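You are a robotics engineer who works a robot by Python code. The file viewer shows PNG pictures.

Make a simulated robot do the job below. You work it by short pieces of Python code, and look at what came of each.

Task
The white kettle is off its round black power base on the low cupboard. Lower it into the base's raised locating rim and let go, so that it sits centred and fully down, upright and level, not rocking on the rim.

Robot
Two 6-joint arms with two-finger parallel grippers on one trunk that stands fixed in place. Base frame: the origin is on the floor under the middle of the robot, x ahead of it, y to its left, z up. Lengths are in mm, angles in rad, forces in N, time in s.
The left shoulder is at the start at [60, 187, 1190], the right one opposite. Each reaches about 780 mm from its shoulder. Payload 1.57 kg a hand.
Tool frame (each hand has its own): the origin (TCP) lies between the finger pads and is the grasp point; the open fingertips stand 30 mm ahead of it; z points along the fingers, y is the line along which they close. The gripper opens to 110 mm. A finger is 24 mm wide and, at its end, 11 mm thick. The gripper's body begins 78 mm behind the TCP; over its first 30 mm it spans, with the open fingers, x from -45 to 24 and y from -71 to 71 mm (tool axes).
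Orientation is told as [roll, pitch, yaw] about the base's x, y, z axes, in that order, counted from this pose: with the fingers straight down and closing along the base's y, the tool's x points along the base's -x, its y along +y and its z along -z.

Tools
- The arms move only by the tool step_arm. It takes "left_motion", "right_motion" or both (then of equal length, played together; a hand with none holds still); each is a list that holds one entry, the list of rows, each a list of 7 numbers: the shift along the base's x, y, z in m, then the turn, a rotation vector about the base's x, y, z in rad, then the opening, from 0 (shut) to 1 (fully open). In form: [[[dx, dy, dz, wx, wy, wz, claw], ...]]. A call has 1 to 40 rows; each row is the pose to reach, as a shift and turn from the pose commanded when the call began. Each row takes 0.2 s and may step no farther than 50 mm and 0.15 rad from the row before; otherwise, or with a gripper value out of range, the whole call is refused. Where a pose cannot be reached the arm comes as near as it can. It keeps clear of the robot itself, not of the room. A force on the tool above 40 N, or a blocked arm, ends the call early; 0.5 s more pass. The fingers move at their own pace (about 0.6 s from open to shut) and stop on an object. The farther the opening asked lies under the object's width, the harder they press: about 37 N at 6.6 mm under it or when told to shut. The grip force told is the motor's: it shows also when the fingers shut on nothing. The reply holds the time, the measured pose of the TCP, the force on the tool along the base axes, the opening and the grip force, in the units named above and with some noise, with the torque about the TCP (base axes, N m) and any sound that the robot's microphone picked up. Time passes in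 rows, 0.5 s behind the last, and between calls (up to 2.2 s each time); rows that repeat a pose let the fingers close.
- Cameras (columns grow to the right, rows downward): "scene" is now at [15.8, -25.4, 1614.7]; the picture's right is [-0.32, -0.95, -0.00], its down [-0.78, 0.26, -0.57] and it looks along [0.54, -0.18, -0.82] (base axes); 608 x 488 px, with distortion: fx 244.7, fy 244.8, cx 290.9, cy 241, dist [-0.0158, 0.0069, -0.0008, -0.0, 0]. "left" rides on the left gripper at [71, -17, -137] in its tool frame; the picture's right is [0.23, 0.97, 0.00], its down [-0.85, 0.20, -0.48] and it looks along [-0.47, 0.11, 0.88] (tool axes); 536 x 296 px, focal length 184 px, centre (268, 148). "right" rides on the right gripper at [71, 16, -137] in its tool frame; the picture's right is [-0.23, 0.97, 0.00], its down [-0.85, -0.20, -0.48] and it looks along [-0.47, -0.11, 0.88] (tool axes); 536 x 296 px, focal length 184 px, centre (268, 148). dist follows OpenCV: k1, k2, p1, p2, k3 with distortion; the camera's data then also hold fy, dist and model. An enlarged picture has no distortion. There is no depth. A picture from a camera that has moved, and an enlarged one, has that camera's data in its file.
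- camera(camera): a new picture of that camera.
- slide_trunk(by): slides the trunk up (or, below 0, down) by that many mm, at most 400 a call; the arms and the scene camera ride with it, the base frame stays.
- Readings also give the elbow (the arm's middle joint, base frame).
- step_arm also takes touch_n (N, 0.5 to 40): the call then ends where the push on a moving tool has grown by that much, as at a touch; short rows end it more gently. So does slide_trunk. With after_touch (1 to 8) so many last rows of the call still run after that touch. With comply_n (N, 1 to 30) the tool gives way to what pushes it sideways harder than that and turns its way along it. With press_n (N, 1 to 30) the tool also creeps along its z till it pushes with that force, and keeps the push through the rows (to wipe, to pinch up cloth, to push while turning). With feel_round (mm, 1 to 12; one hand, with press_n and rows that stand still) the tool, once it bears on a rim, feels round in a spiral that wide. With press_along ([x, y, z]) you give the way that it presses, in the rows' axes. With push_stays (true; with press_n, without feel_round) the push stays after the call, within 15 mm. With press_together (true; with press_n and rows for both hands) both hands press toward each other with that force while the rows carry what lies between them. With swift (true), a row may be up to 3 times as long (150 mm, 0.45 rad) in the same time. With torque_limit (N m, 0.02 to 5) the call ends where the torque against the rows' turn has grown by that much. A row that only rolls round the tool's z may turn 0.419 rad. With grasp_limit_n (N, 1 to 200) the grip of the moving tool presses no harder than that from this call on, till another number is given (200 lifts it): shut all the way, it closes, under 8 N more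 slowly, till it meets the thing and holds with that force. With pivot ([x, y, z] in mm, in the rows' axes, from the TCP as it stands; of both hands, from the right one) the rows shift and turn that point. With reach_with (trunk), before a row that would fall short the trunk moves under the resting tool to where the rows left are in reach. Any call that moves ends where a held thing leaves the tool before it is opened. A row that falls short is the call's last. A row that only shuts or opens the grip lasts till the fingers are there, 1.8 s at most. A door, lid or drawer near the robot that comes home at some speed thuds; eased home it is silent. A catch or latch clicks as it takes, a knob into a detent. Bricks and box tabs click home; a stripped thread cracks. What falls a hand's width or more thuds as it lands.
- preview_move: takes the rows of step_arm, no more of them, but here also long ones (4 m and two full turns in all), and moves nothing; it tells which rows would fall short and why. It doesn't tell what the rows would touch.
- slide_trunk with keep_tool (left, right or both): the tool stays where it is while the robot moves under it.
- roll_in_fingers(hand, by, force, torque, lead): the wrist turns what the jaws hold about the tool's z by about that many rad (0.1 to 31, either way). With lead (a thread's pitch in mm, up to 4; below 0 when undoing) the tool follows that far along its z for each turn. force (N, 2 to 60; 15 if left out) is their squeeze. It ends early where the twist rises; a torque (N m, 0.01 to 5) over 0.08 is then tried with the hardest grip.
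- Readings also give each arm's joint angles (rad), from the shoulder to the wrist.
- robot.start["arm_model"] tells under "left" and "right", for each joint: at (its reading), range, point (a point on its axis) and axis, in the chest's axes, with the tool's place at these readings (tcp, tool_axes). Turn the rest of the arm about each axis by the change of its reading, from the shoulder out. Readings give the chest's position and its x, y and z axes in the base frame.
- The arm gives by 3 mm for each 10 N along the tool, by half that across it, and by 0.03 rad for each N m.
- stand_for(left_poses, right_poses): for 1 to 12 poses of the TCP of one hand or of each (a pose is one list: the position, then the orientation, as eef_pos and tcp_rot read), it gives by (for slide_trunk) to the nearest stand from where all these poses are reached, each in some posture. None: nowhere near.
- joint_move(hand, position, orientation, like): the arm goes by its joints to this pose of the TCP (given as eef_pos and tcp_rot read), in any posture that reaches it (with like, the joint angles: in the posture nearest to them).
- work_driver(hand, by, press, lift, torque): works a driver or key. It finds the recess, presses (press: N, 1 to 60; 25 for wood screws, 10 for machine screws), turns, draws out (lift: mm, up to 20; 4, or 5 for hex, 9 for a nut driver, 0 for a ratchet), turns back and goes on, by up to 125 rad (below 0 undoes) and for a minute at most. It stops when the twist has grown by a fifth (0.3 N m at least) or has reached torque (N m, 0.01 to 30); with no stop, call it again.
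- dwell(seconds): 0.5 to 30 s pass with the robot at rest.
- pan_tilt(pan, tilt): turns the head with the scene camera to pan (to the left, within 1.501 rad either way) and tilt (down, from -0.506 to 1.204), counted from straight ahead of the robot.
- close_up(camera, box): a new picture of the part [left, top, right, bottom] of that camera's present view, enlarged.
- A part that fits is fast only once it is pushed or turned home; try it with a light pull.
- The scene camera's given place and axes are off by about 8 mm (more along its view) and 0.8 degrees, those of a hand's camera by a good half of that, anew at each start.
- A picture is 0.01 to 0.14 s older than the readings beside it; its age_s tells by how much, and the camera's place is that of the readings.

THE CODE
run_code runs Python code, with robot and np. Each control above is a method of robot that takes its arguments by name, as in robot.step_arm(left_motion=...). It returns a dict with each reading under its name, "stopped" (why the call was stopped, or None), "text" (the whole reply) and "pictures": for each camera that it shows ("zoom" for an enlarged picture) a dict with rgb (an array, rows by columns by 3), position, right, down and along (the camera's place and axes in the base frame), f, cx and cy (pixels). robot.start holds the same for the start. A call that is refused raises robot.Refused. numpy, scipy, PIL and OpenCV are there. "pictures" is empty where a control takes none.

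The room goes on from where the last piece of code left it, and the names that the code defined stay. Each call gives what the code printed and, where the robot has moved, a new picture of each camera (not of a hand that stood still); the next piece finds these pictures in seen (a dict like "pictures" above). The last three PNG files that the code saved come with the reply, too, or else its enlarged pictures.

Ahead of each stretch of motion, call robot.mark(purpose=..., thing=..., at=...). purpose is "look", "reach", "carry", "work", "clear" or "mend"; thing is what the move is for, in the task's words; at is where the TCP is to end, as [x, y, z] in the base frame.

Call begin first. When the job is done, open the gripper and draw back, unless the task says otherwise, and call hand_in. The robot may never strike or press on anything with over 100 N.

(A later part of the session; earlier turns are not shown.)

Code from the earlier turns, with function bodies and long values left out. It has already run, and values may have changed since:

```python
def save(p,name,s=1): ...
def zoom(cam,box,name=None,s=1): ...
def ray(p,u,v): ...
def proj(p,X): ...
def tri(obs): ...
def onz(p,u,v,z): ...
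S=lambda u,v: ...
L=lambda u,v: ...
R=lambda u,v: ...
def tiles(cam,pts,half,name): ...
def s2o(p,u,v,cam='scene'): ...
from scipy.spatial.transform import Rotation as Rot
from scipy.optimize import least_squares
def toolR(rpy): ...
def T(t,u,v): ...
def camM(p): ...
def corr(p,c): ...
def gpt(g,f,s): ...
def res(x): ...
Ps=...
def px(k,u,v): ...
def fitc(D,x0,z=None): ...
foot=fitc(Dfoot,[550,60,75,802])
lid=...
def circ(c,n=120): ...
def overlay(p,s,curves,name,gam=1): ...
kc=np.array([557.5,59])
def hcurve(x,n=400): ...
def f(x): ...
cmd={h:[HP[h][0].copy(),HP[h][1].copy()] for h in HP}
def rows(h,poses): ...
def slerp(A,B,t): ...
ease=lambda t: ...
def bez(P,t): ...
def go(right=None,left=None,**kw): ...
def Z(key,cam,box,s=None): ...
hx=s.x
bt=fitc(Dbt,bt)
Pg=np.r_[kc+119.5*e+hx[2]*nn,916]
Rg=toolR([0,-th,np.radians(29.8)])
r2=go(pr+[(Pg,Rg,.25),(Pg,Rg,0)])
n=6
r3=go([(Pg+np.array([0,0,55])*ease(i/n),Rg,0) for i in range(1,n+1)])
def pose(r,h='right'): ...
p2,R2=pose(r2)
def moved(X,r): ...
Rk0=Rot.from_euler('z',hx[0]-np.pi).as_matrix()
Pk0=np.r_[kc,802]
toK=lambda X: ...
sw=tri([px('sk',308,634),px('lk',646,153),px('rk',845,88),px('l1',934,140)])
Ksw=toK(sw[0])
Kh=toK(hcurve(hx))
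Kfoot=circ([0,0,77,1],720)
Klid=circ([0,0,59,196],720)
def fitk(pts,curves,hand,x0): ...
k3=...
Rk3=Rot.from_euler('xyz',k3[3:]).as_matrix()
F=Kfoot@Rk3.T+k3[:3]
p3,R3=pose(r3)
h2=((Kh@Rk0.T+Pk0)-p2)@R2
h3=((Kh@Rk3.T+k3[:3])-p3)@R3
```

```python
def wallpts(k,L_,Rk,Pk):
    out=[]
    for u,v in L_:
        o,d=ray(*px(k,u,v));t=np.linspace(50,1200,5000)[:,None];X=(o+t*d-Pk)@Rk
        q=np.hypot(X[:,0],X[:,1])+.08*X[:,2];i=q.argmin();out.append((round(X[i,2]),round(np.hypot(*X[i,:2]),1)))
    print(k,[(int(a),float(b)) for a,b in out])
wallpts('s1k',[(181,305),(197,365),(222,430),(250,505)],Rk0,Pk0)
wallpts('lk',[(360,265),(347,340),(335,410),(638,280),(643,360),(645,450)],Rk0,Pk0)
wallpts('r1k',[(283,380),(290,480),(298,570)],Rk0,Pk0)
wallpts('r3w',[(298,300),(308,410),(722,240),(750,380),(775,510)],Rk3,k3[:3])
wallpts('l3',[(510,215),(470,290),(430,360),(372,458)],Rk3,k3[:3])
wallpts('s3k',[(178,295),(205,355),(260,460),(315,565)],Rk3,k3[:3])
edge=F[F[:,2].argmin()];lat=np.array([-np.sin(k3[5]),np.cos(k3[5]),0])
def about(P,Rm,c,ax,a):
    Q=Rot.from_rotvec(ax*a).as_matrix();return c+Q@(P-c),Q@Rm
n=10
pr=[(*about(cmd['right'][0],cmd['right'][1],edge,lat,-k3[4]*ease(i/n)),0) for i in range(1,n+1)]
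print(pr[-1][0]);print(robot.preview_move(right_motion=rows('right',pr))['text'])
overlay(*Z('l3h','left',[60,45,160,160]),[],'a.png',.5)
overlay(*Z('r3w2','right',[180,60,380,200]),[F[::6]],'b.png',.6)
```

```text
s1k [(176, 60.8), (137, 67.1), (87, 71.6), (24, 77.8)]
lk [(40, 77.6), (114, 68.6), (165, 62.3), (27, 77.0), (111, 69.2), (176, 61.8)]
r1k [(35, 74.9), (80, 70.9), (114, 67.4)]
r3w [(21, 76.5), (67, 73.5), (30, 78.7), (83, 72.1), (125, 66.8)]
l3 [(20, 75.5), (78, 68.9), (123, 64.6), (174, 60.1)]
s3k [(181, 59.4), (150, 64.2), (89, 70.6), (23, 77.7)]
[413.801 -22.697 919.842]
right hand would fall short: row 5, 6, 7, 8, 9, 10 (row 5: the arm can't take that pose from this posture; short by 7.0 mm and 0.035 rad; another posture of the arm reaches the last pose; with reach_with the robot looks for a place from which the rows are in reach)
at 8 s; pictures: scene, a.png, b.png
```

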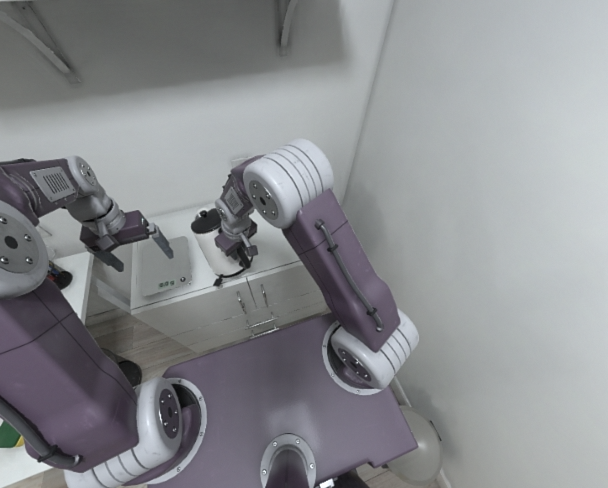

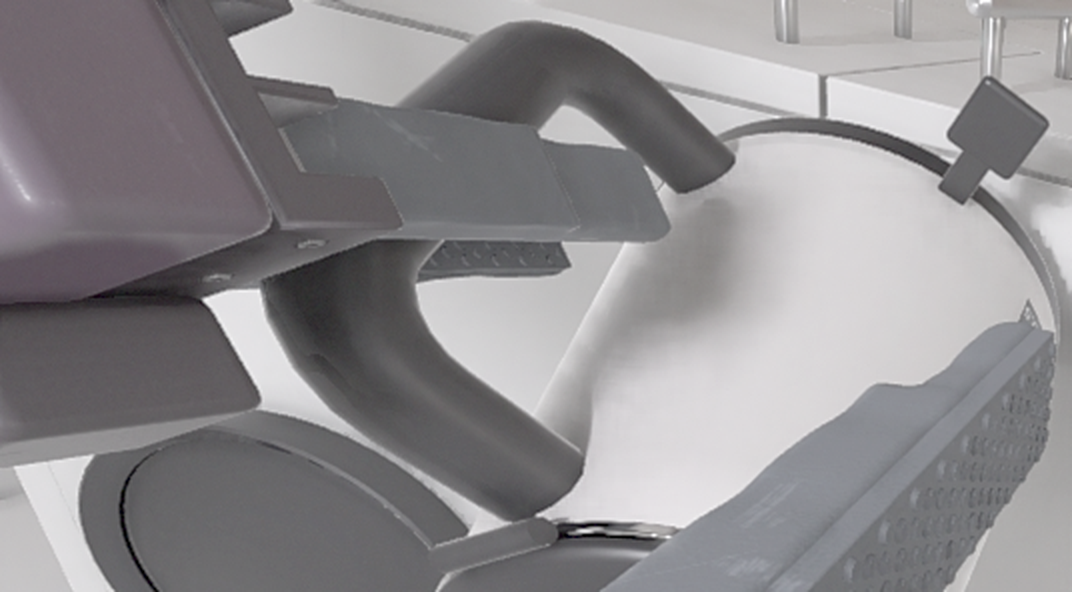

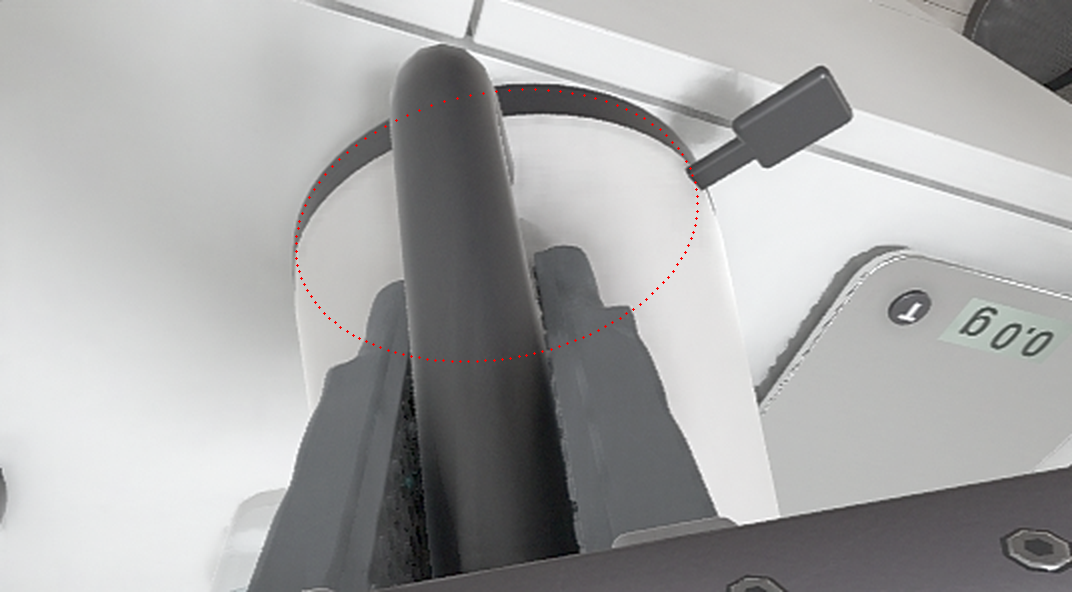

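```python
AM=robot.start['arm_model']['right']
def fk(q,dz=0):
    Rm=np.eye(3);t=np.zeros(3)
    for qi,a0,pt,ax in zip(q,AM['at'],AM['point'],AM['axis']):
        ax=np.array(ax)
        if not ax.any(): continue
        Q=Rot.from_rotvec(ax/np.linalg.norm(ax)*(qi-a0)).as_matrix();pt=np.array(pt)
        t=t+Rm@(pt-Q@pt);Rm=Rm@Q
    return t+Rm@np.array(AM['tcp'])+[1.3,0,1190+dz],Rm@np.array(AM['tool_axes']).T
def ik(P,Rm,dz,q0):
    def f(q):
        p,r=fk(q,dz);return np.r_[p-P,200*Rot.from_matrix(r@Rm.T).as_rotvec(),.01*(q-q0)]
    return least_squares(f,q0).x
q0=np.array(r3['right_joint angles']);print(fk(q0)[0])
wall=lambda h:np.interp(h,[24,87,113,137,176],[77.5,71.5,68.8,66.3,61])
def gripK(thd,zc=-48):
    Rt=toolR([0,-np.radians(thd),0]);P=np.array([-110,-.6,172])-Rt@[0,0,zc];tip=P+Rt@[-12.3,12,29.5]
    return P,Rt,tip,np.hypot(*tip[:2])-wall(tip[2])
for t in (21,22,23,24): print(t,gripK(t)[0],gripK(t)[2:])
Pk4,Rk4=about(k3[:3],Rk3,edge,lat,-k3[4]);print(Pk4)
PgK,RgK=gripK(23)[:2]
Rz=lambda d:Rot.from_euler('z',d,degrees=True).as_matrix()
for dz in (0,-80,-120,-160):
    for Pk,y in ((Pk4,29.1),(Pk4+[0,0,50],29.1),([560,-170,852],12),([728.5,-260,852],3),([728.5,-260,817],3)):
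        print(dz,ik(Pk+Rz(y)@PgK,Rz(y)@RgK,dz,q0))
```

```text
[450.934  -0.948 974.449]
21 [-92.798  -0.6   127.188] (array([-70.743,  11.4  , 104.055]), np.float64(1.9272302374539834))
22 [-92.019  -0.6   127.495] (array([-69.564,  11.4  , 104.751]), np.float64(0.8349115889702148))
23 [-91.245  -0.6   127.816] (array([-68.396,  11.4  , 105.467]), np.float64(-0.24261353790524254))
24 [-90.477  -0.6   128.15 ] (array([-67.241,  11.4  , 106.203]), np.float64(-1.305007947591207))
[505.625  28.585 801.87 ]
0 [-0.413  0.705 -0.     2.168 -0.285 -0.135  0.195]
0 [-0.413  0.54   0.     2.177  0.98   0.046 -1.067]
0 [ 0.071  0.559 -0.     2.133  1.047  0.126 -1.303]
0 [ 0.172  1.02   0.     1.125  0.152  0.61  -0.332]
0 [ 0.172  1.093  0.     1.123  0.17   0.541 -0.352]
-80 [-0.413  0.449  0.     2.165  0.288  0.134 -0.372]
-80 [-0.413  0.315 -0.     2.116  0.124  0.314 -0.205]
-80 [ 0.071  0.341  0.     2.073  0.315  0.358 -0.555]
-80 [ 0.172  0.896  0.     1.047  0.12   0.812 -0.29 ]
-80 [ 0.172  0.942  0.     1.096  0.133  0.716 -0.307]
-120 [-0.413  0.34   0.     2.128  0.14   0.277 -0.222]
-120 [-0.413  0.228  0.     2.052  0.085  0.465 -0.163]
-120 [ 0.071  0.257  0.     2.009  0.228  0.501 -0.46 ]
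-120 [ 0.172  0.86   0.     0.956  0.108  0.937 -0.271]
-120 [ 0.172  0.89   0.     1.038  0.119  0.826 -0.287]
-160 [-0.413  0.248 -0.     2.07   0.092  0.427 -0.171]
-160 [-0.412  0.16  -0.     1.966  0.066  0.618 -0.141]
-160 [ 0.071  0.191 -0.     1.924  0.181  0.648 -0.404]
-160 [ 0.172  0.851  0.     0.815  0.098  1.086 -0.253]
-160 [ 0.172  0.857 -0.     0.942  0.107  0.954 -0.269]
at 8 s; pictures: none, as the robot has not moved
```

```python
piv=p3+R3@np.array([-14,0,-43]);n=9
pr=[(cmd['right'][0]+about(piv,np.eye(3),edge,lat,-k3[4]*ease(i/n))[0]-piv,Rg,0) for i in range(1,n+1)]
pr+=[(pr[-1][0],Rg,.36)]
pv=robot.preview_move(right_motion=rows('right',pr))['text'];print(pv,pr[-1][0])
if 'every row' in pv:
    robot.mark(purpose='mend',thing='white kettle',at=pr[-1][0].round(1).tolist())
    r4=go(pr)
```

```text
every row is in reach [401.044 -29.806 918.501]
time: 10.6
left_eef_pos: [429.1, 225.1, 1093.9]
left_tcp_rot: [0.001, 0.001, -0.001]
left_contact_force: [-0.2, 0.4, 0.5]
left_moment: [-0.02, 0.0, -0.01]
left_width: 109.9
left_grasp_force: 0.0
left_joint angles: [0.096, 0.384, 0.0, 1.74, 0.0, 1.018, -0.096]
left_elbow: [197.8, 201.9, 1442.8]
right_eef_pos: [399.6, -29.7, 918.9]
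right_tcp_rot: [-0.001, -0.229, 0.521]
right_contact_force: [0.1, -1.5, 0.0]
right_moment: [0.01, 0.0, 0.02]
right_width: 39.5
right_grasp_force: 0.1
right_joint angles: [-0.419, 0.705, 0.0, 2.133, 0.283, 0.079, -0.38]
right_elbow: [252.7, -101.9, 1384.1]
right joints allow a turn about the tool's z of: [3.491, -2.793]
trunk travel left (down, up): [-718.0, 272.0]
chest position: [1.5, -0.2, 1190.1]
chest axes: [[1.0, 0.0, -0.0014], [0.0, 1.0, -0.0005], [0.0014, 0.0005, 1.0]]
head pan, tilt: [-0.321, 0.965]
at 11 s; pictures: scene, right
```

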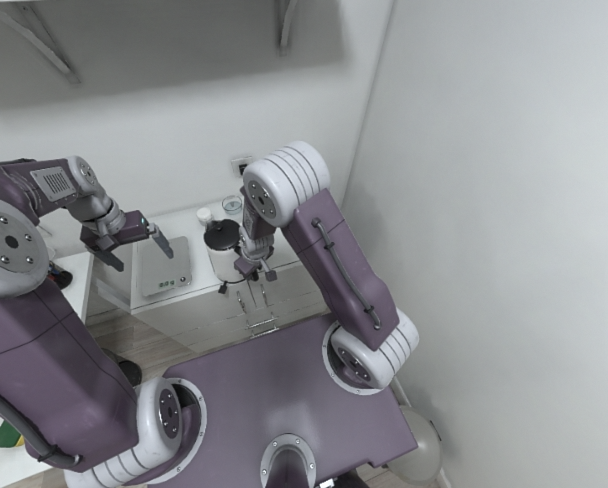

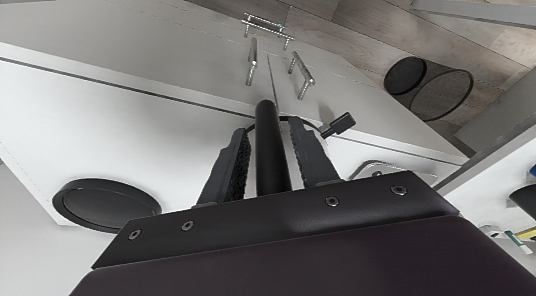

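```python
def kcurves(Pk,Rk): return [Kfoot[::6]@Rk.T+Pk,Klid[::6]@Rk.T+Pk,Kh[::5]@Rk.T+Pk,np.atleast_2d(Ksw)@Rk.T+Pk]
overlay(*Z('r4k','right',[200,90,380,200]),kcurves(Pk4,Rk4),'a.png',.6)
overlay(*Z('l4','left',[40,10,240,160]),kcurves(Pk4,Rk4),'b.png',.6)
overlay(*Z('s4k','scene',[175,190,305,305]),kcurves(Pk4,Rk4),'c.png',.8)
```

```text
at 11 s; pictures: a.png, b.png, c.png
```

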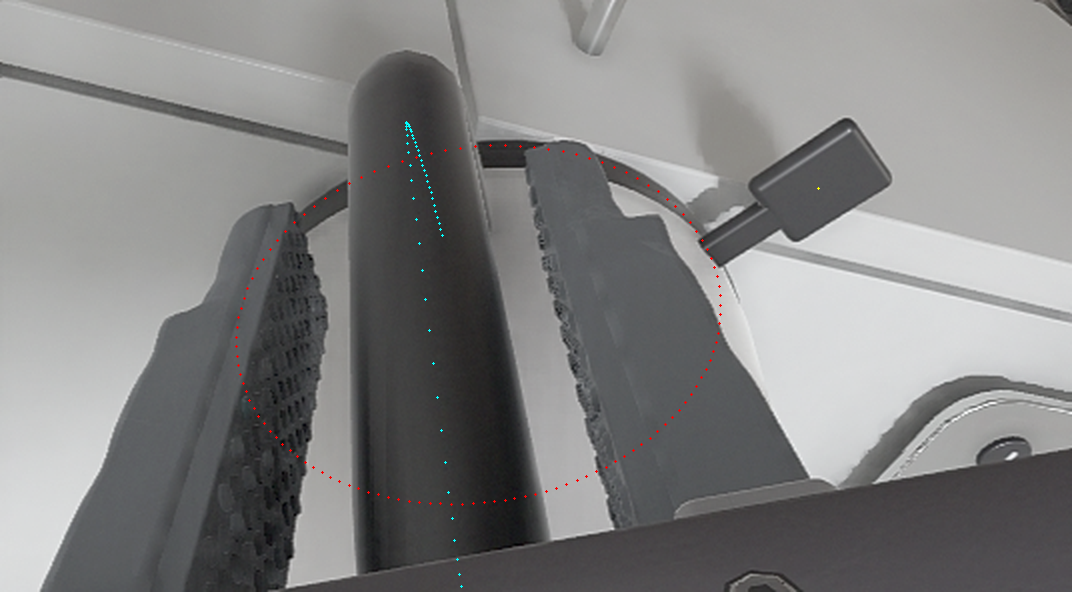

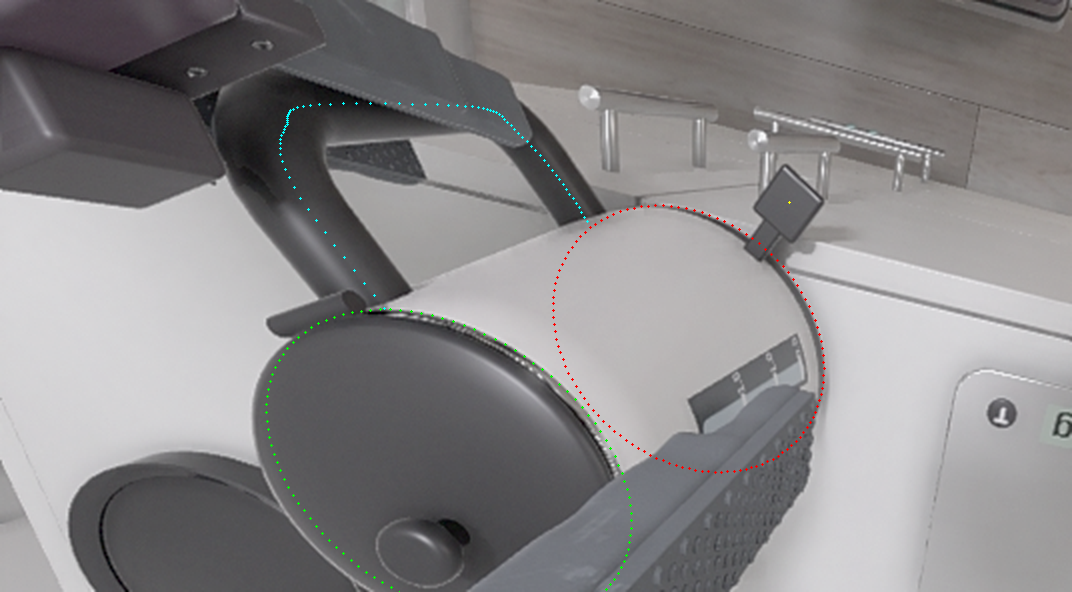

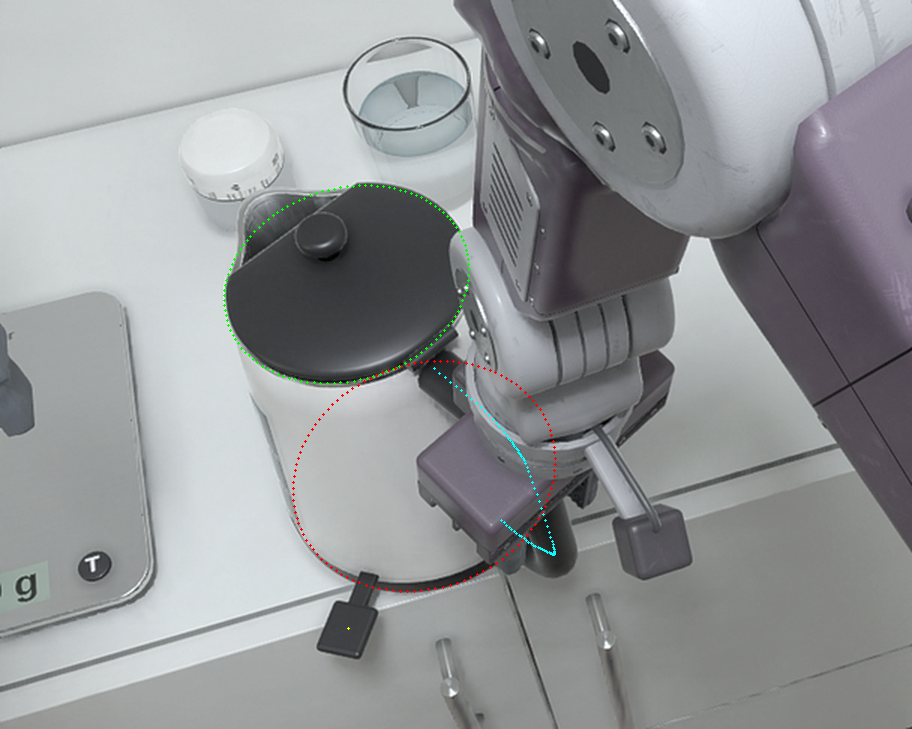

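```python
Rk4=Rz(29.1);Pk4=np.array([505.4,28.6,802])
PgK,RgK=gripK(22.5)[:2];Pg2=Pk4+Rk4@PgK;Rg2=Rk4@RgK
robot.mark(purpose='mend',thing='white kettle',at=Pg2.round(1).tolist())
r5=robot.slide_trunk(by=-110,keep_tool='both');print(r5['text'],cmd['right'][0],Pg2)
```

```text
time: 12.8
left_eef_pos: [427.6, 223.6, 1096.2]
left_tcp_rot: [0.001, 0.001, -0.001]
left_contact_force: [-0.4, -0.8, 0.5]
left_moment: [0.03, 0.0, 0.0]
left_width: 109.9
left_grasp_force: 0.0
left_joint angles: [0.096, 0.298, 0.0, 1.428, 0.0, 1.415, -0.096]
left_elbow: [175.5, 197.6, 1345.4]
right_eef_pos: [399.9, -29.9, 919.0]
right_tcp_rot: [-0.001, -0.228, 0.519]
right_contact_force: [-0.7, 0.4, 0.5]
right_moment: [0.0, -0.01, 0.01]
right_width: 39.5
right_grasp_force: 0.0
right_joint angles: [-0.419, 0.38, 0.0, 2.1, 0.052, 0.433, -0.143]
right_elbow: [187.0, -131.8, 1334.7]
trunk travel left (down, up): [-608.0, 382.0]
chest position: [0.8, 0.3, 1082.5]
chest axes: [[1.0, 0.0, -0.0011], [0.0, 1.0, -0.0005], [0.0011, 0.0005, 1.0]]
head pan, tilt: [-0.321, 0.965] [401.044 -29.806 918.501] [425.627 -16.488 929.654]
at 13 s; pictures: scene
```

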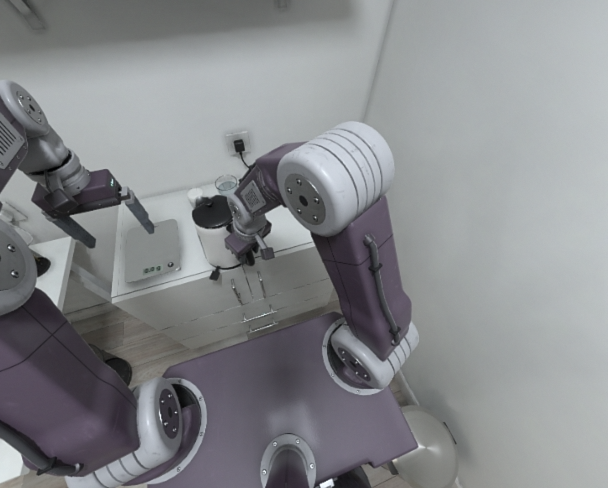

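```python
cmd['right']=list(pose(r5));cmd['left']=list(pose(r5,'left'))
n=6
pr=[(cmd['right'][0]+(Pg2-cmd['right'][0])*ease(i/n),slerp(cmd['right'][1],Rg2,ease(i/n)),.36) for i in range(1,n+1)]+[(Pg2,Rg2,0)]
pv=robot.preview_move(right_motion=rows('right',pr))['text'];print(pv)
if 'every row' in pv:
    r6=go(pr)
    overlay(*Z('r6k','right',[180,30,400,200]),kcurves(Pk4,Rk4),'a.png',.6)
    overlay(*Z('l6','left',[40,10,240,160]),kcurves(Pk4,Rk4),'b.png',.6)
    overlay(*Z('s6k','scene',[175,180,305,295]),kcurves(Pk4,Rk4),'c.png',.8)
```

```text
every row is in reach
time: 15.1
left_eef_pos: [427.5, 223.6, 1095.7]
left_tcp_rot: [0.001, 0.001, -0.001]
left_contact_force: [0.2, 0.8, 0.0]
left_moment: [-0.04, 0.0, 0.02]
left_width: 109.9
left_grasp_force: 0.0
left_joint angles: [0.096, 0.298, 0.0, 1.429, 0.0, 1.415, -0.096]
left_elbow: [177.9, 201.6, 1343.3]
right_eef_pos: [425.6, -17.0, 930.2]
right_tcp_rot: [-0.004, -0.394, 0.512]
right_contact_force: [-0.7, 1.9, -0.1]
right_moment: [0.2, 0.05, 0.22]
right_width: 23.7
right_grasp_force: 37.4
right_joint angles: [-0.415, 0.361, 0.0, 2.145, 0.141, 0.244, -0.225]
right_elbow: [182.1, -132.1, 1335.8]
right joints allow a turn about the tool's z of: [3.142, -2.793]
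trunk travel left (down, up): [-608.0, 382.0]
chest position: [0.8, 0.3, 1082.5]
chest axes: [[1.0, 0.0, -0.0011], [0.0, 1.0, -0.0004], [0.0011, 0.0004, 1.0]]
head pan, tilt: [-0.321, 0.965]
at 15 s; pictures: scene, right, a.png, b.png, c.png
```

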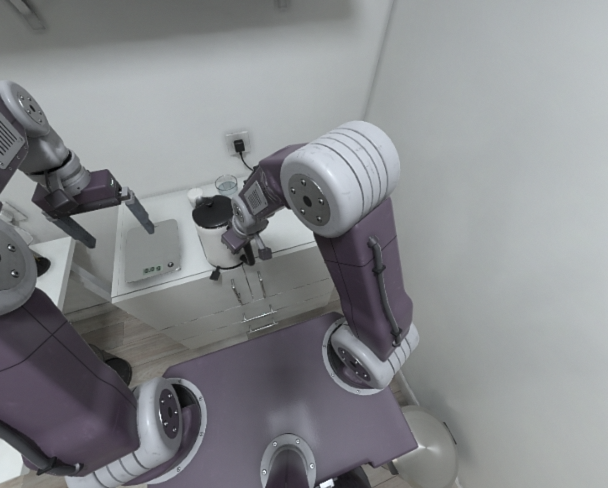

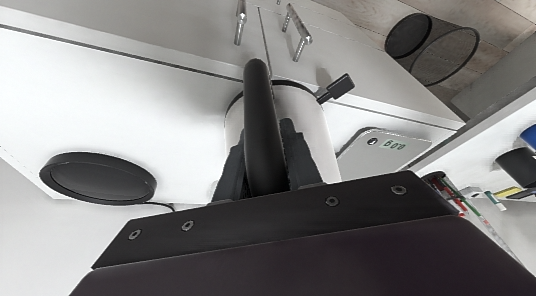

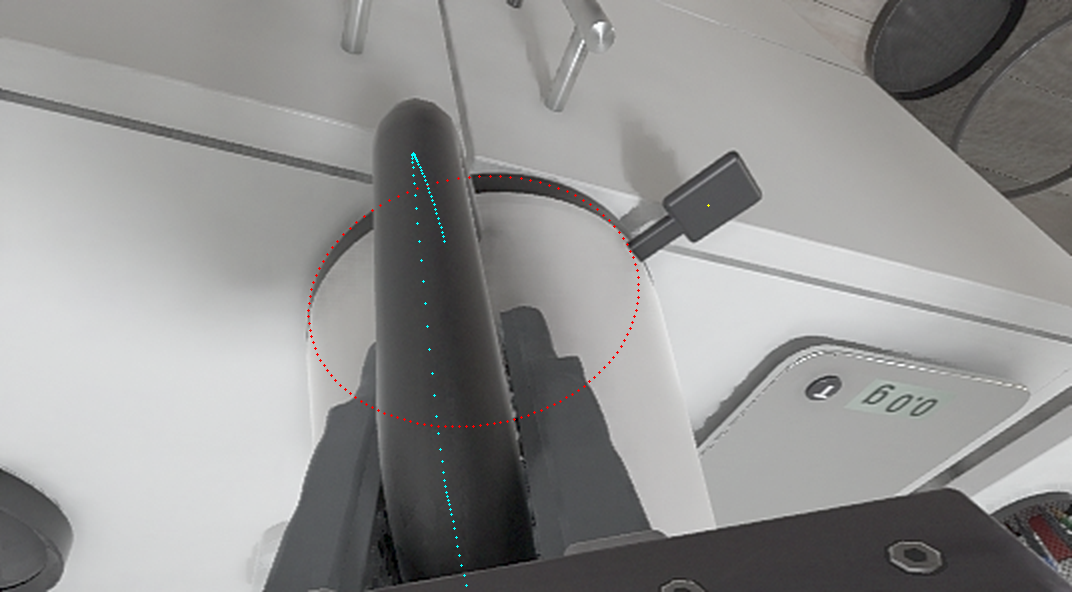

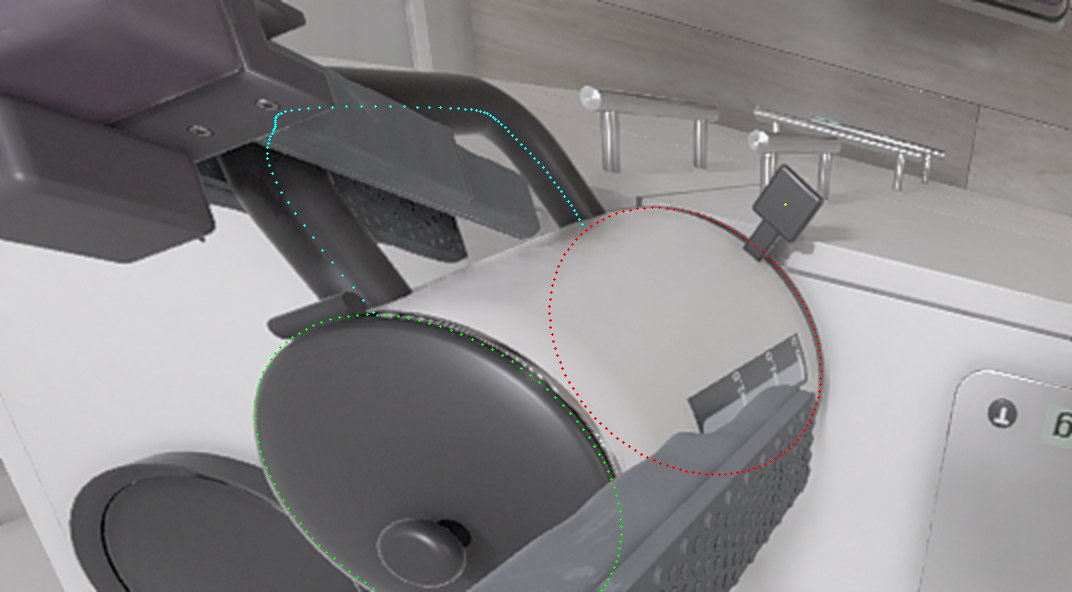

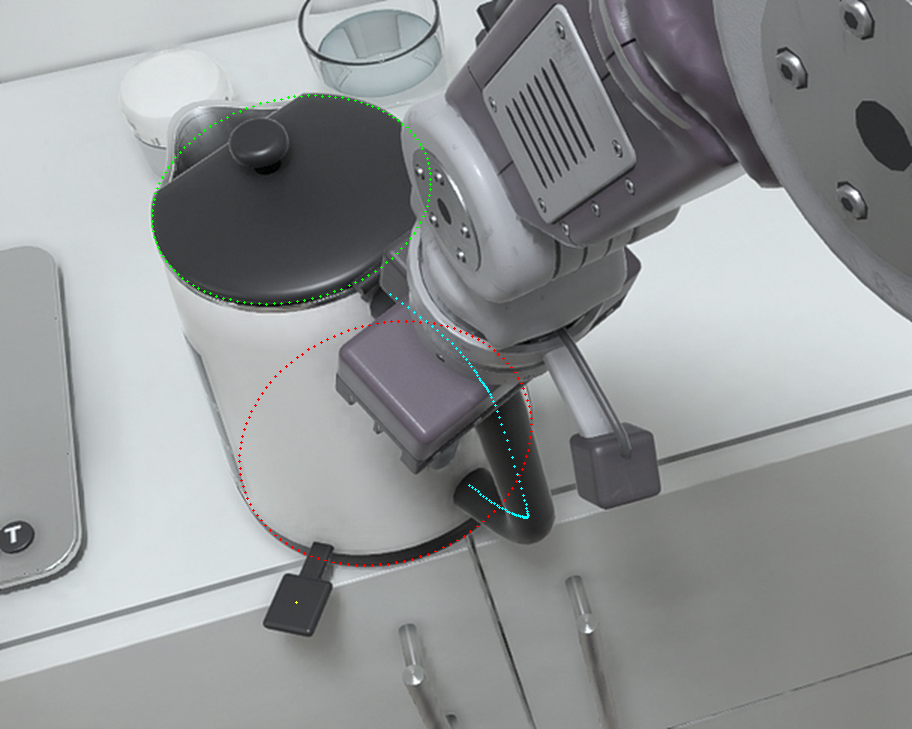

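```python
robot.mark(purpose='carry',thing='white kettle',at=[638,-268,945])
piv=Pg2+Rg2@np.array([0,0,-48]);lat=Rk4[:,1];n=7;pr=[]
for i in range(1,n+1):
    P,Rm=about(Pg2,Rg2,piv,lat,-np.radians(2.5)*min(1,i/2));pr.append((P+np.array([0,0,50])*ease(i/n),Rm,0))
r7=go(pr)
Pe=Pk4+[0,0,50]
overlay(*Z('r7k','right',[180,30,400,200]),kcurves(Pe,Rk4),'a.png',.6)
overlay(*Z('l7','left',[0,10,240,190]),kcurves(Pe,Rk4),'b.png',.6)
overlay(*Z('s7k','scene',[165,175,295,290]),kcurves(Pe,Rk4),'c.png',.8)
```

```text
time: 17.2
left_eef_pos: [429.4, 223.0, 1094.8]
left_tcp_rot: [0.001, 0.002, -0.001]
left_contact_force: [0.2, 0.1, -0.2]
left_moment: [0.02, -0.02, 0.02]
left_width: 109.9
left_grasp_force: 0.0
left_joint angles: [0.098, 0.297, 0.0, 1.433, 0.0, 1.414, -0.098]
left_elbow: [177.3, 197.3, 1346.1]
right_eef_pos: [426.6, -16.4, 980.5]
right_tcp_rot: [0.003, -0.421, 0.51]
right_contact_force: [-1.3, 0.1, -12.6]
right_moment: [-0.35, 0.88, 0.1]
right_width: 23.7
right_grasp_force: 37.0
right_joint angles: [-0.414, 0.23, 0.0, 2.105, 0.105, 0.387, -0.185]
right_elbow: [147.7, -148.1, 1351.9]
right joints allow a turn about the tool's z of: [3.142, -2.793]
trunk travel left (down, up): [-608.0, 382.0]
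chest position: [2.4, -0.4, 1083.0]
chest axes: [[1.0, 0.0, -0.0021], [0.0, 1.0, -0.0003], [0.0021, 0.0003, 1.0]]
head pan, tilt: [-0.321, 0.965]
at 17 s; pictures: scene, right, a.png, b.png, c.png
```

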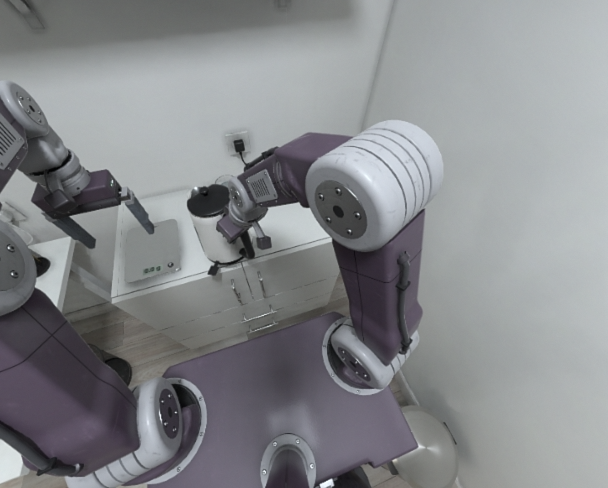

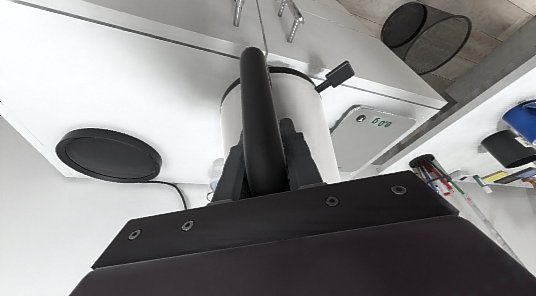

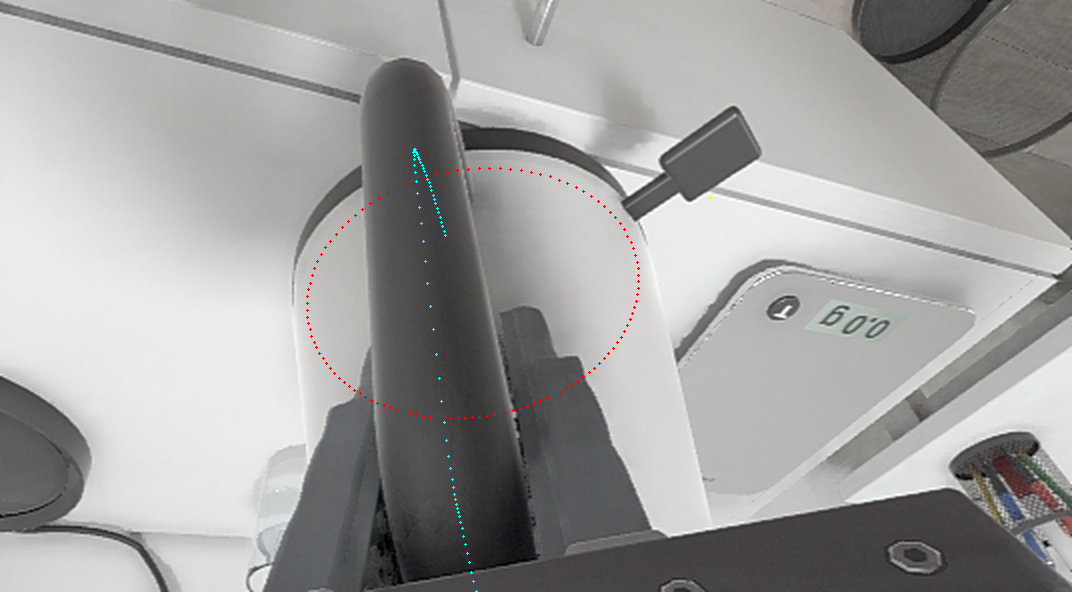

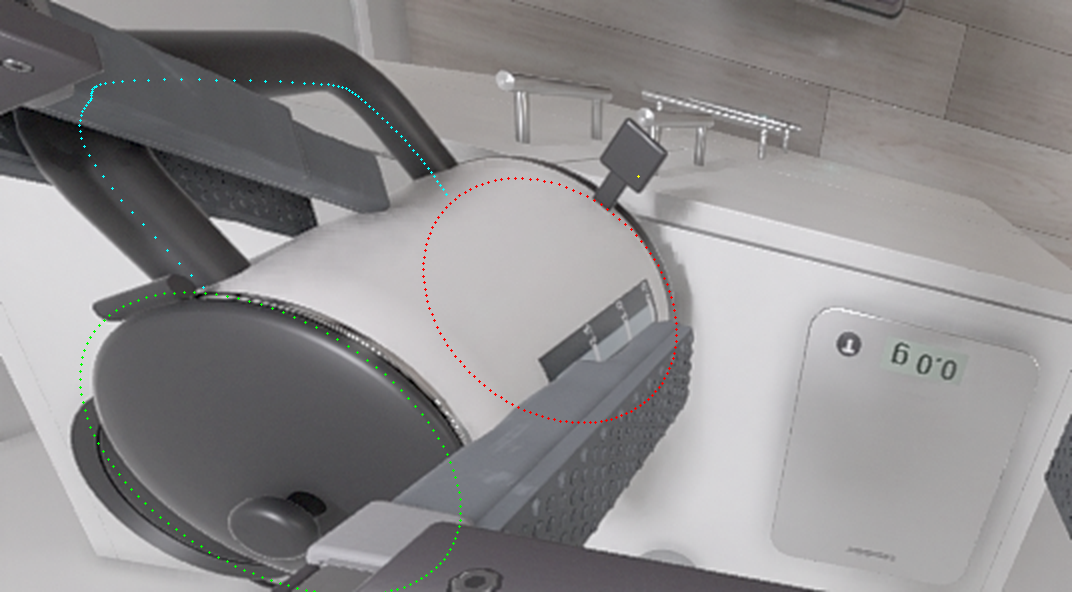

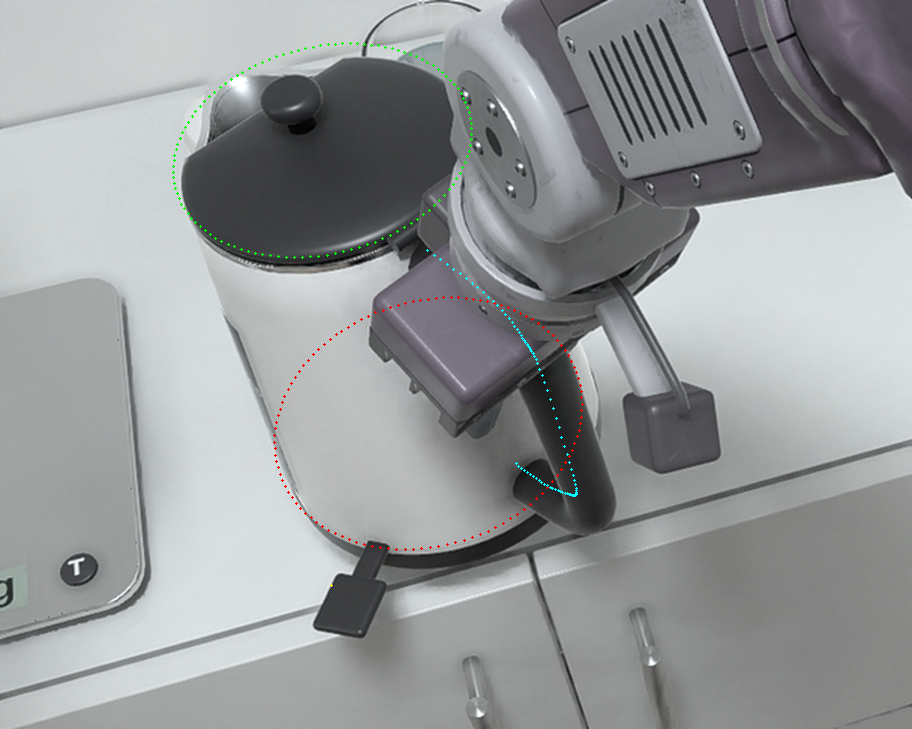

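```python
kn=tri([px('s6k',258,142),px('l6',421,552),px('s4k',321,235),px('l4',420,552)]);print(kn)
Kkn=(kn[0]-Pk4)@Rk4;print(Kkn)
Kfoot=circ([0,0,77.8,1],720)
k6=fitk([(Ksw,('s6k',297,604)),(Ksw,('l6',787,204)),(Ksw,('r6k',712,197)),(Kkn,('s6k',258,142)),(Kkn,('l6',421,552))],
 [(Kfoot,'s6k',[(350,566),(390,565),(440,550),(470,533)]),(Kfoot,'r6k',[(312,280),(335,238),(370,209),(490,173),(540,177),(590,197),(620,222)]),(Klid,'s6k',[(152,215),(170,268),(215,297),(270,304),(330,291),(340,94),(390,110)])],[],np.r_[Pk4,0,0,.51])
k7=fitk([(Ksw,('s7k',350,605)),(Ksw,('l7',634,156)),(Ksw,('r7k',710,153)),(Kkn,('s7k',291,99)),(Kkn,('l7',273,527))],
 [(Kfoot,'s7k',[(400,567),(440,567),(490,554),(540,527)]),(Kfoot,'r7k',[(297,245),(320,200),(358,166),(480,126),(530,130),(580,150),(615,177)]),(Klid,'s7k',[(182,185),(200,228),(245,256),(300,263),(360,250),(375,57),(425,70)])],[],np.r_[Pe,0,0,.51])
overlay(*Z('r7k2','right',[180,30,400,200]),kcurves(k7[:3],Rot.from_euler('xyz',k7[3:]).as_matrix()),'a.png',.6)
overlay(*Z('r7b','right',[40,115,180,195]),[circ(bt),circ([*bt[:2],79.5,818]),circ([*bt[:3],802])],'b.png',.6)
```

```text
(array([ 516. ,   35.3, 1022.6]), [0.3, 1.1, 0.2, 1.5])
[ 12.52    0.699 220.6  ]
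[504.2  28.6 802.6] [ 0.1  0.2 29.3] rms 0.81
[493.1  21.4 844.8] [ 0.2  4.5 28.9] rms 1.17
at 17 s; pictures: a.png, b.png
```

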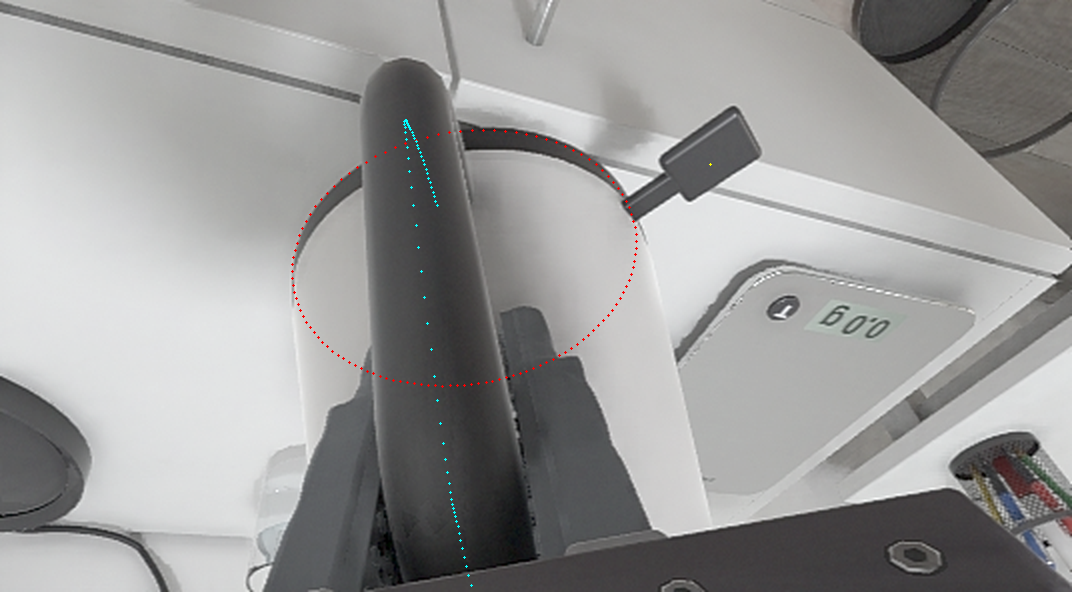

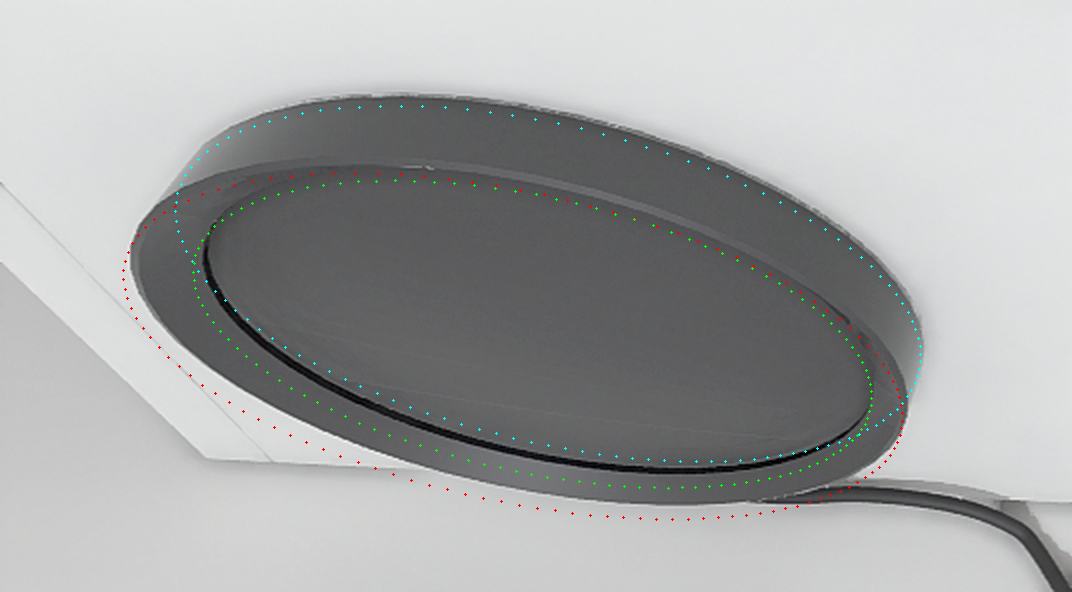

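```python
k6b=fitk([(Ksw,('s6k',297,604)),(Ksw,('l6',787,204)),(Kkn,('s6k',258,142)),(Kkn,('l6',421,552))],
 [(Kfoot,'s6k',[(350,566),(390,565),(440,550),(470,533)]),(Klid,'s6k',[(152,215),(170,268),(215,297),(270,304),(330,291),(340,94),(390,110)])],[],k6)
k7b=fitk([(Ksw,('s7k',350,605)),(Ksw,('l7',634,156)),(Kkn,('s7k',291,99)),(Kkn,('l7',273,527))],
 [(Kfoot,'s7k',[(400,567),(440,567),(490,554),(540,527)]),(Klid,'s7k',[(182,185),(200,228),(245,256),(300,263),(360,250),(375,57),(425,70)])],[],k7)
Rk7=Rot.from_euler('xyz',k7b[3:]-[k6b[3],k6b[4],0]).as_matrix();Pk7=k7b[:3]
relP=Rk7.T@(cmd['right'][0]-Pk7);relR=Rk7.T@cmd['right'][1]
tool=lambda Pk,Rk,g=0:(Pk+Rk@relP,Rk@relR,g)
Pend=np.array([728.5,-260,843]);yend=8;n=18;pr=[]
e0=Rot.from_matrix(Rk7).as_euler('xyz')
for i in range(1,n+1):
    t=ease(i/n);a=1-ease(min(1,i/8))
    pr.append(tool(bez([Pk7,[545,-80,866],[630,-220,866],Pend],t),Rot.from_euler('xyz',[e0[0]*a,e0[1]*a,e0[2]+(np.radians(yend)-e0[2])*t]).as_matrix()))
fin=tool(np.array([728.5,-260,815]),Rz(yend))
pv=robot.preview_move(right_motion=rows('right',pr+[fin]))['text'];print(pv,fin[0])
q=np.array(r7['right_joint angles'])
for P,Rm,g in pr[::2]: q=ik(P,Rm,-107,q);print(P.round(0),q)
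```

```text
[505.3  28.6 802.4] [-0.   0.  29.2] rms 0.67
[495.6  23.1 844.5] [ 0.3  3.7 29.4] rms 0.58
every row is in reach [ 642.123 -271.38   945.672]
[428. -18. 981.] [-0.403  0.238  0.     2.111  0.125  0.359 -0.209]
[435. -38. 983.] [-0.34   0.223  0.     2.131  0.183  0.341 -0.298]
[451. -74. 987.] [-0.224  0.218  0.     2.134  0.296  0.332 -0.472]
[ 476. -120.  990.] [-0.078  0.254  0.     2.077  0.406  0.359 -0.654]
[ 511. -169.  991.] [ 0.054  0.343  0.     1.933  0.426  0.428 -0.726]
[ 550. -213.  989.] [ 0.145  0.47   0.     1.733  0.392  0.505 -0.709]
[ 589. -245.  984.] [ 0.193  0.608  0.     1.51   0.336  0.582 -0.639]
[ 621. -263.  978.] [ 0.208  0.733  0.     1.302  0.282  0.654 -0.556]
[ 640. -271.  974.] [ 0.21   0.813  0.     1.165  0.248  0.703 -0.5  ]
at 17 s; pictures: scene
```

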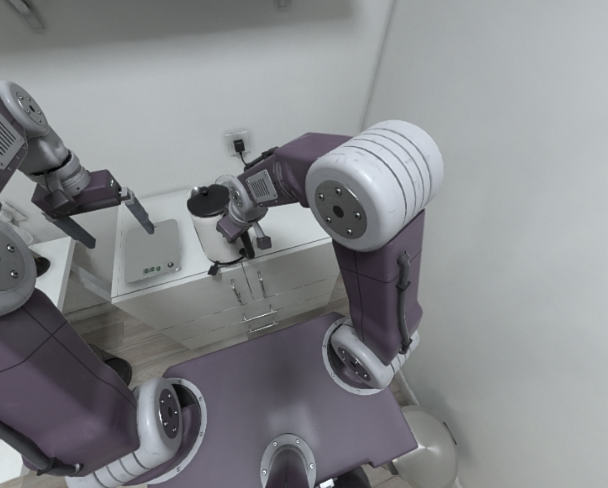

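```python
robot.mark(purpose='carry',thing='white kettle',at=fin[0].round(1).tolist())
r8=go(pr)
BC=[circ(bt),circ([*bt[:3],802])]
overlay(*Z('r8k','right',[180,30,400,200]),kcurves(Pend,Rz(yend))+BC,'a.png',.6)
overlay(*Z('l8','left',[0,100,130,200]),kcurves(Pend,Rz(yend))+BC,'b.png',.6)
overlay(*Z('s8k','scene',[245,120,355,215]),kcurves(Pend,Rz(yend))+BC,'c.png',.8)
```

```text
time: 22.1
left_eef_pos: [430.8, 222.7, 1093.8]
left_tcp_rot: [0.003, 0.002, -0.001]
left_contact_force: [0.1, 0.0, -0.5]
left_moment: [-0.04, -0.01, -0.04]
left_width: 109.9
left_grasp_force: 0.1
left_joint angles: [0.098, 0.291, 0.0, 1.438, 0.0, 1.412, -0.098]
left_elbow: [172.7, 198.9, 1343.9]
right_eef_pos: [642.3, -273.5, 973.3]
right_tcp_rot: [-0.007, -0.5, 0.135]
right_contact_force: [0.0, -0.2, -13.2]
right_moment: [-0.16, 0.96, -0.03]
right_width: 23.7
right_grasp_force: 37.1
right_joint angles: [0.208, 0.801, 0.0, 1.171, 0.243, 0.703, -0.49]
right_elbow: [281.2, -234.0, 1257.9]
right joints allow a turn about the tool's z of: [3.491, -2.443]
trunk travel left (down, up): [-608.0, 382.0]
chest position: [3.5, -0.9, 1081.7]
chest axes: [[1.0, 0.0, -0.0037], [0.0, 1.0, 0.0008], [0.0037, -0.0008, 1.0]]
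head pan, tilt: [-0.321, 0.965]
at 22 s; pictures: scene, right, a.png, b.png, c.png
```

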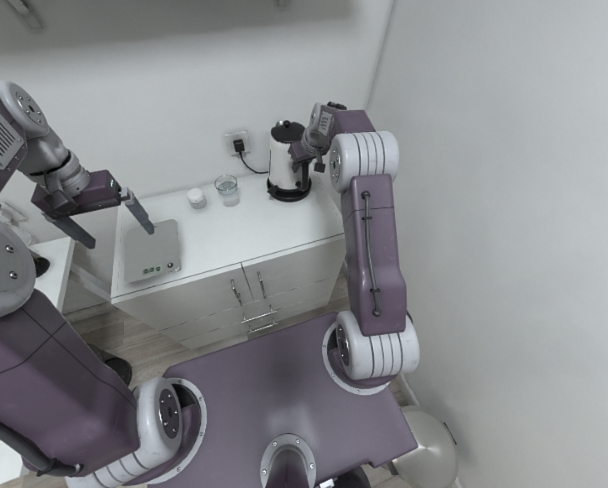

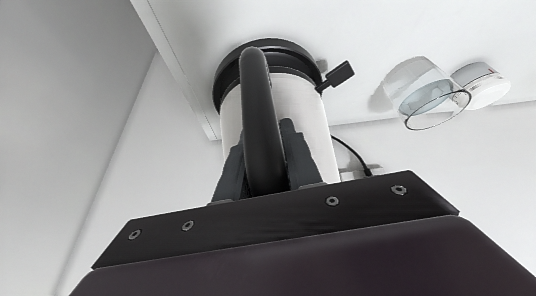

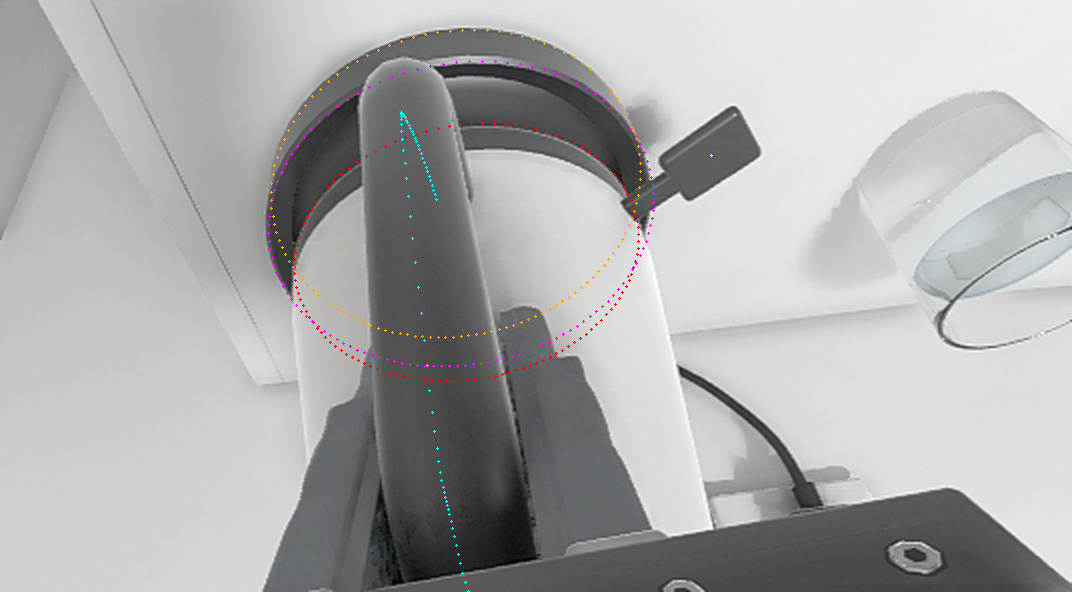

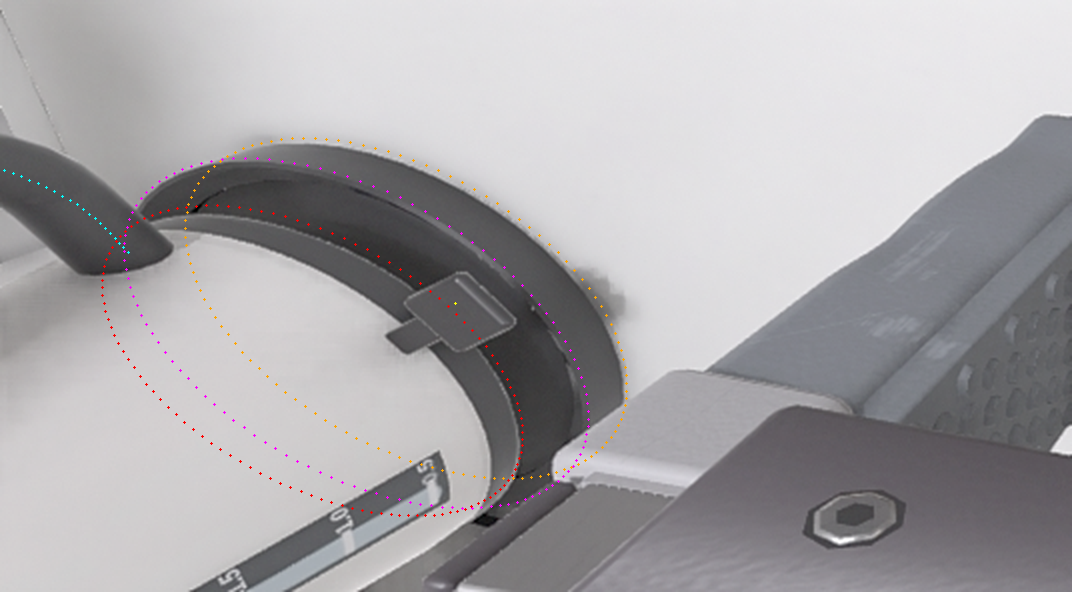

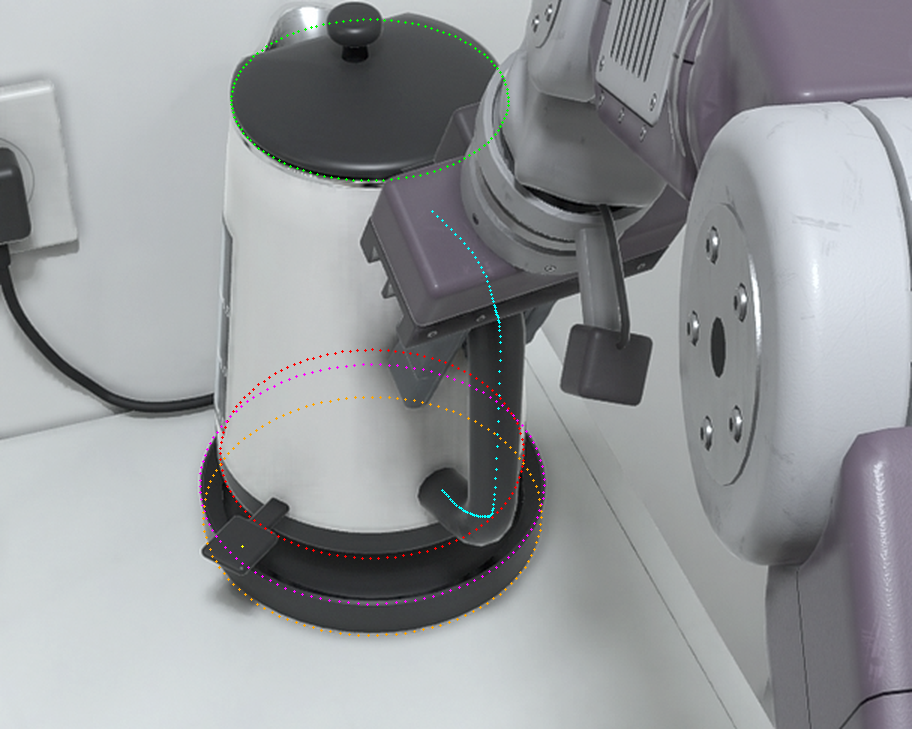

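```python
overlay(*Z('r8z','right',[200,30,370,125]),[],'a.png',.5)
overlay(*Z('l8z','left',[5,115,115,190]),[],'b.png',.5)
overlay(*Z('s8z','scene',[240,118,345,206]),[],'c.png',.55)
```

```text
at 22 s; pictures: a.png, b.png, c.png
```

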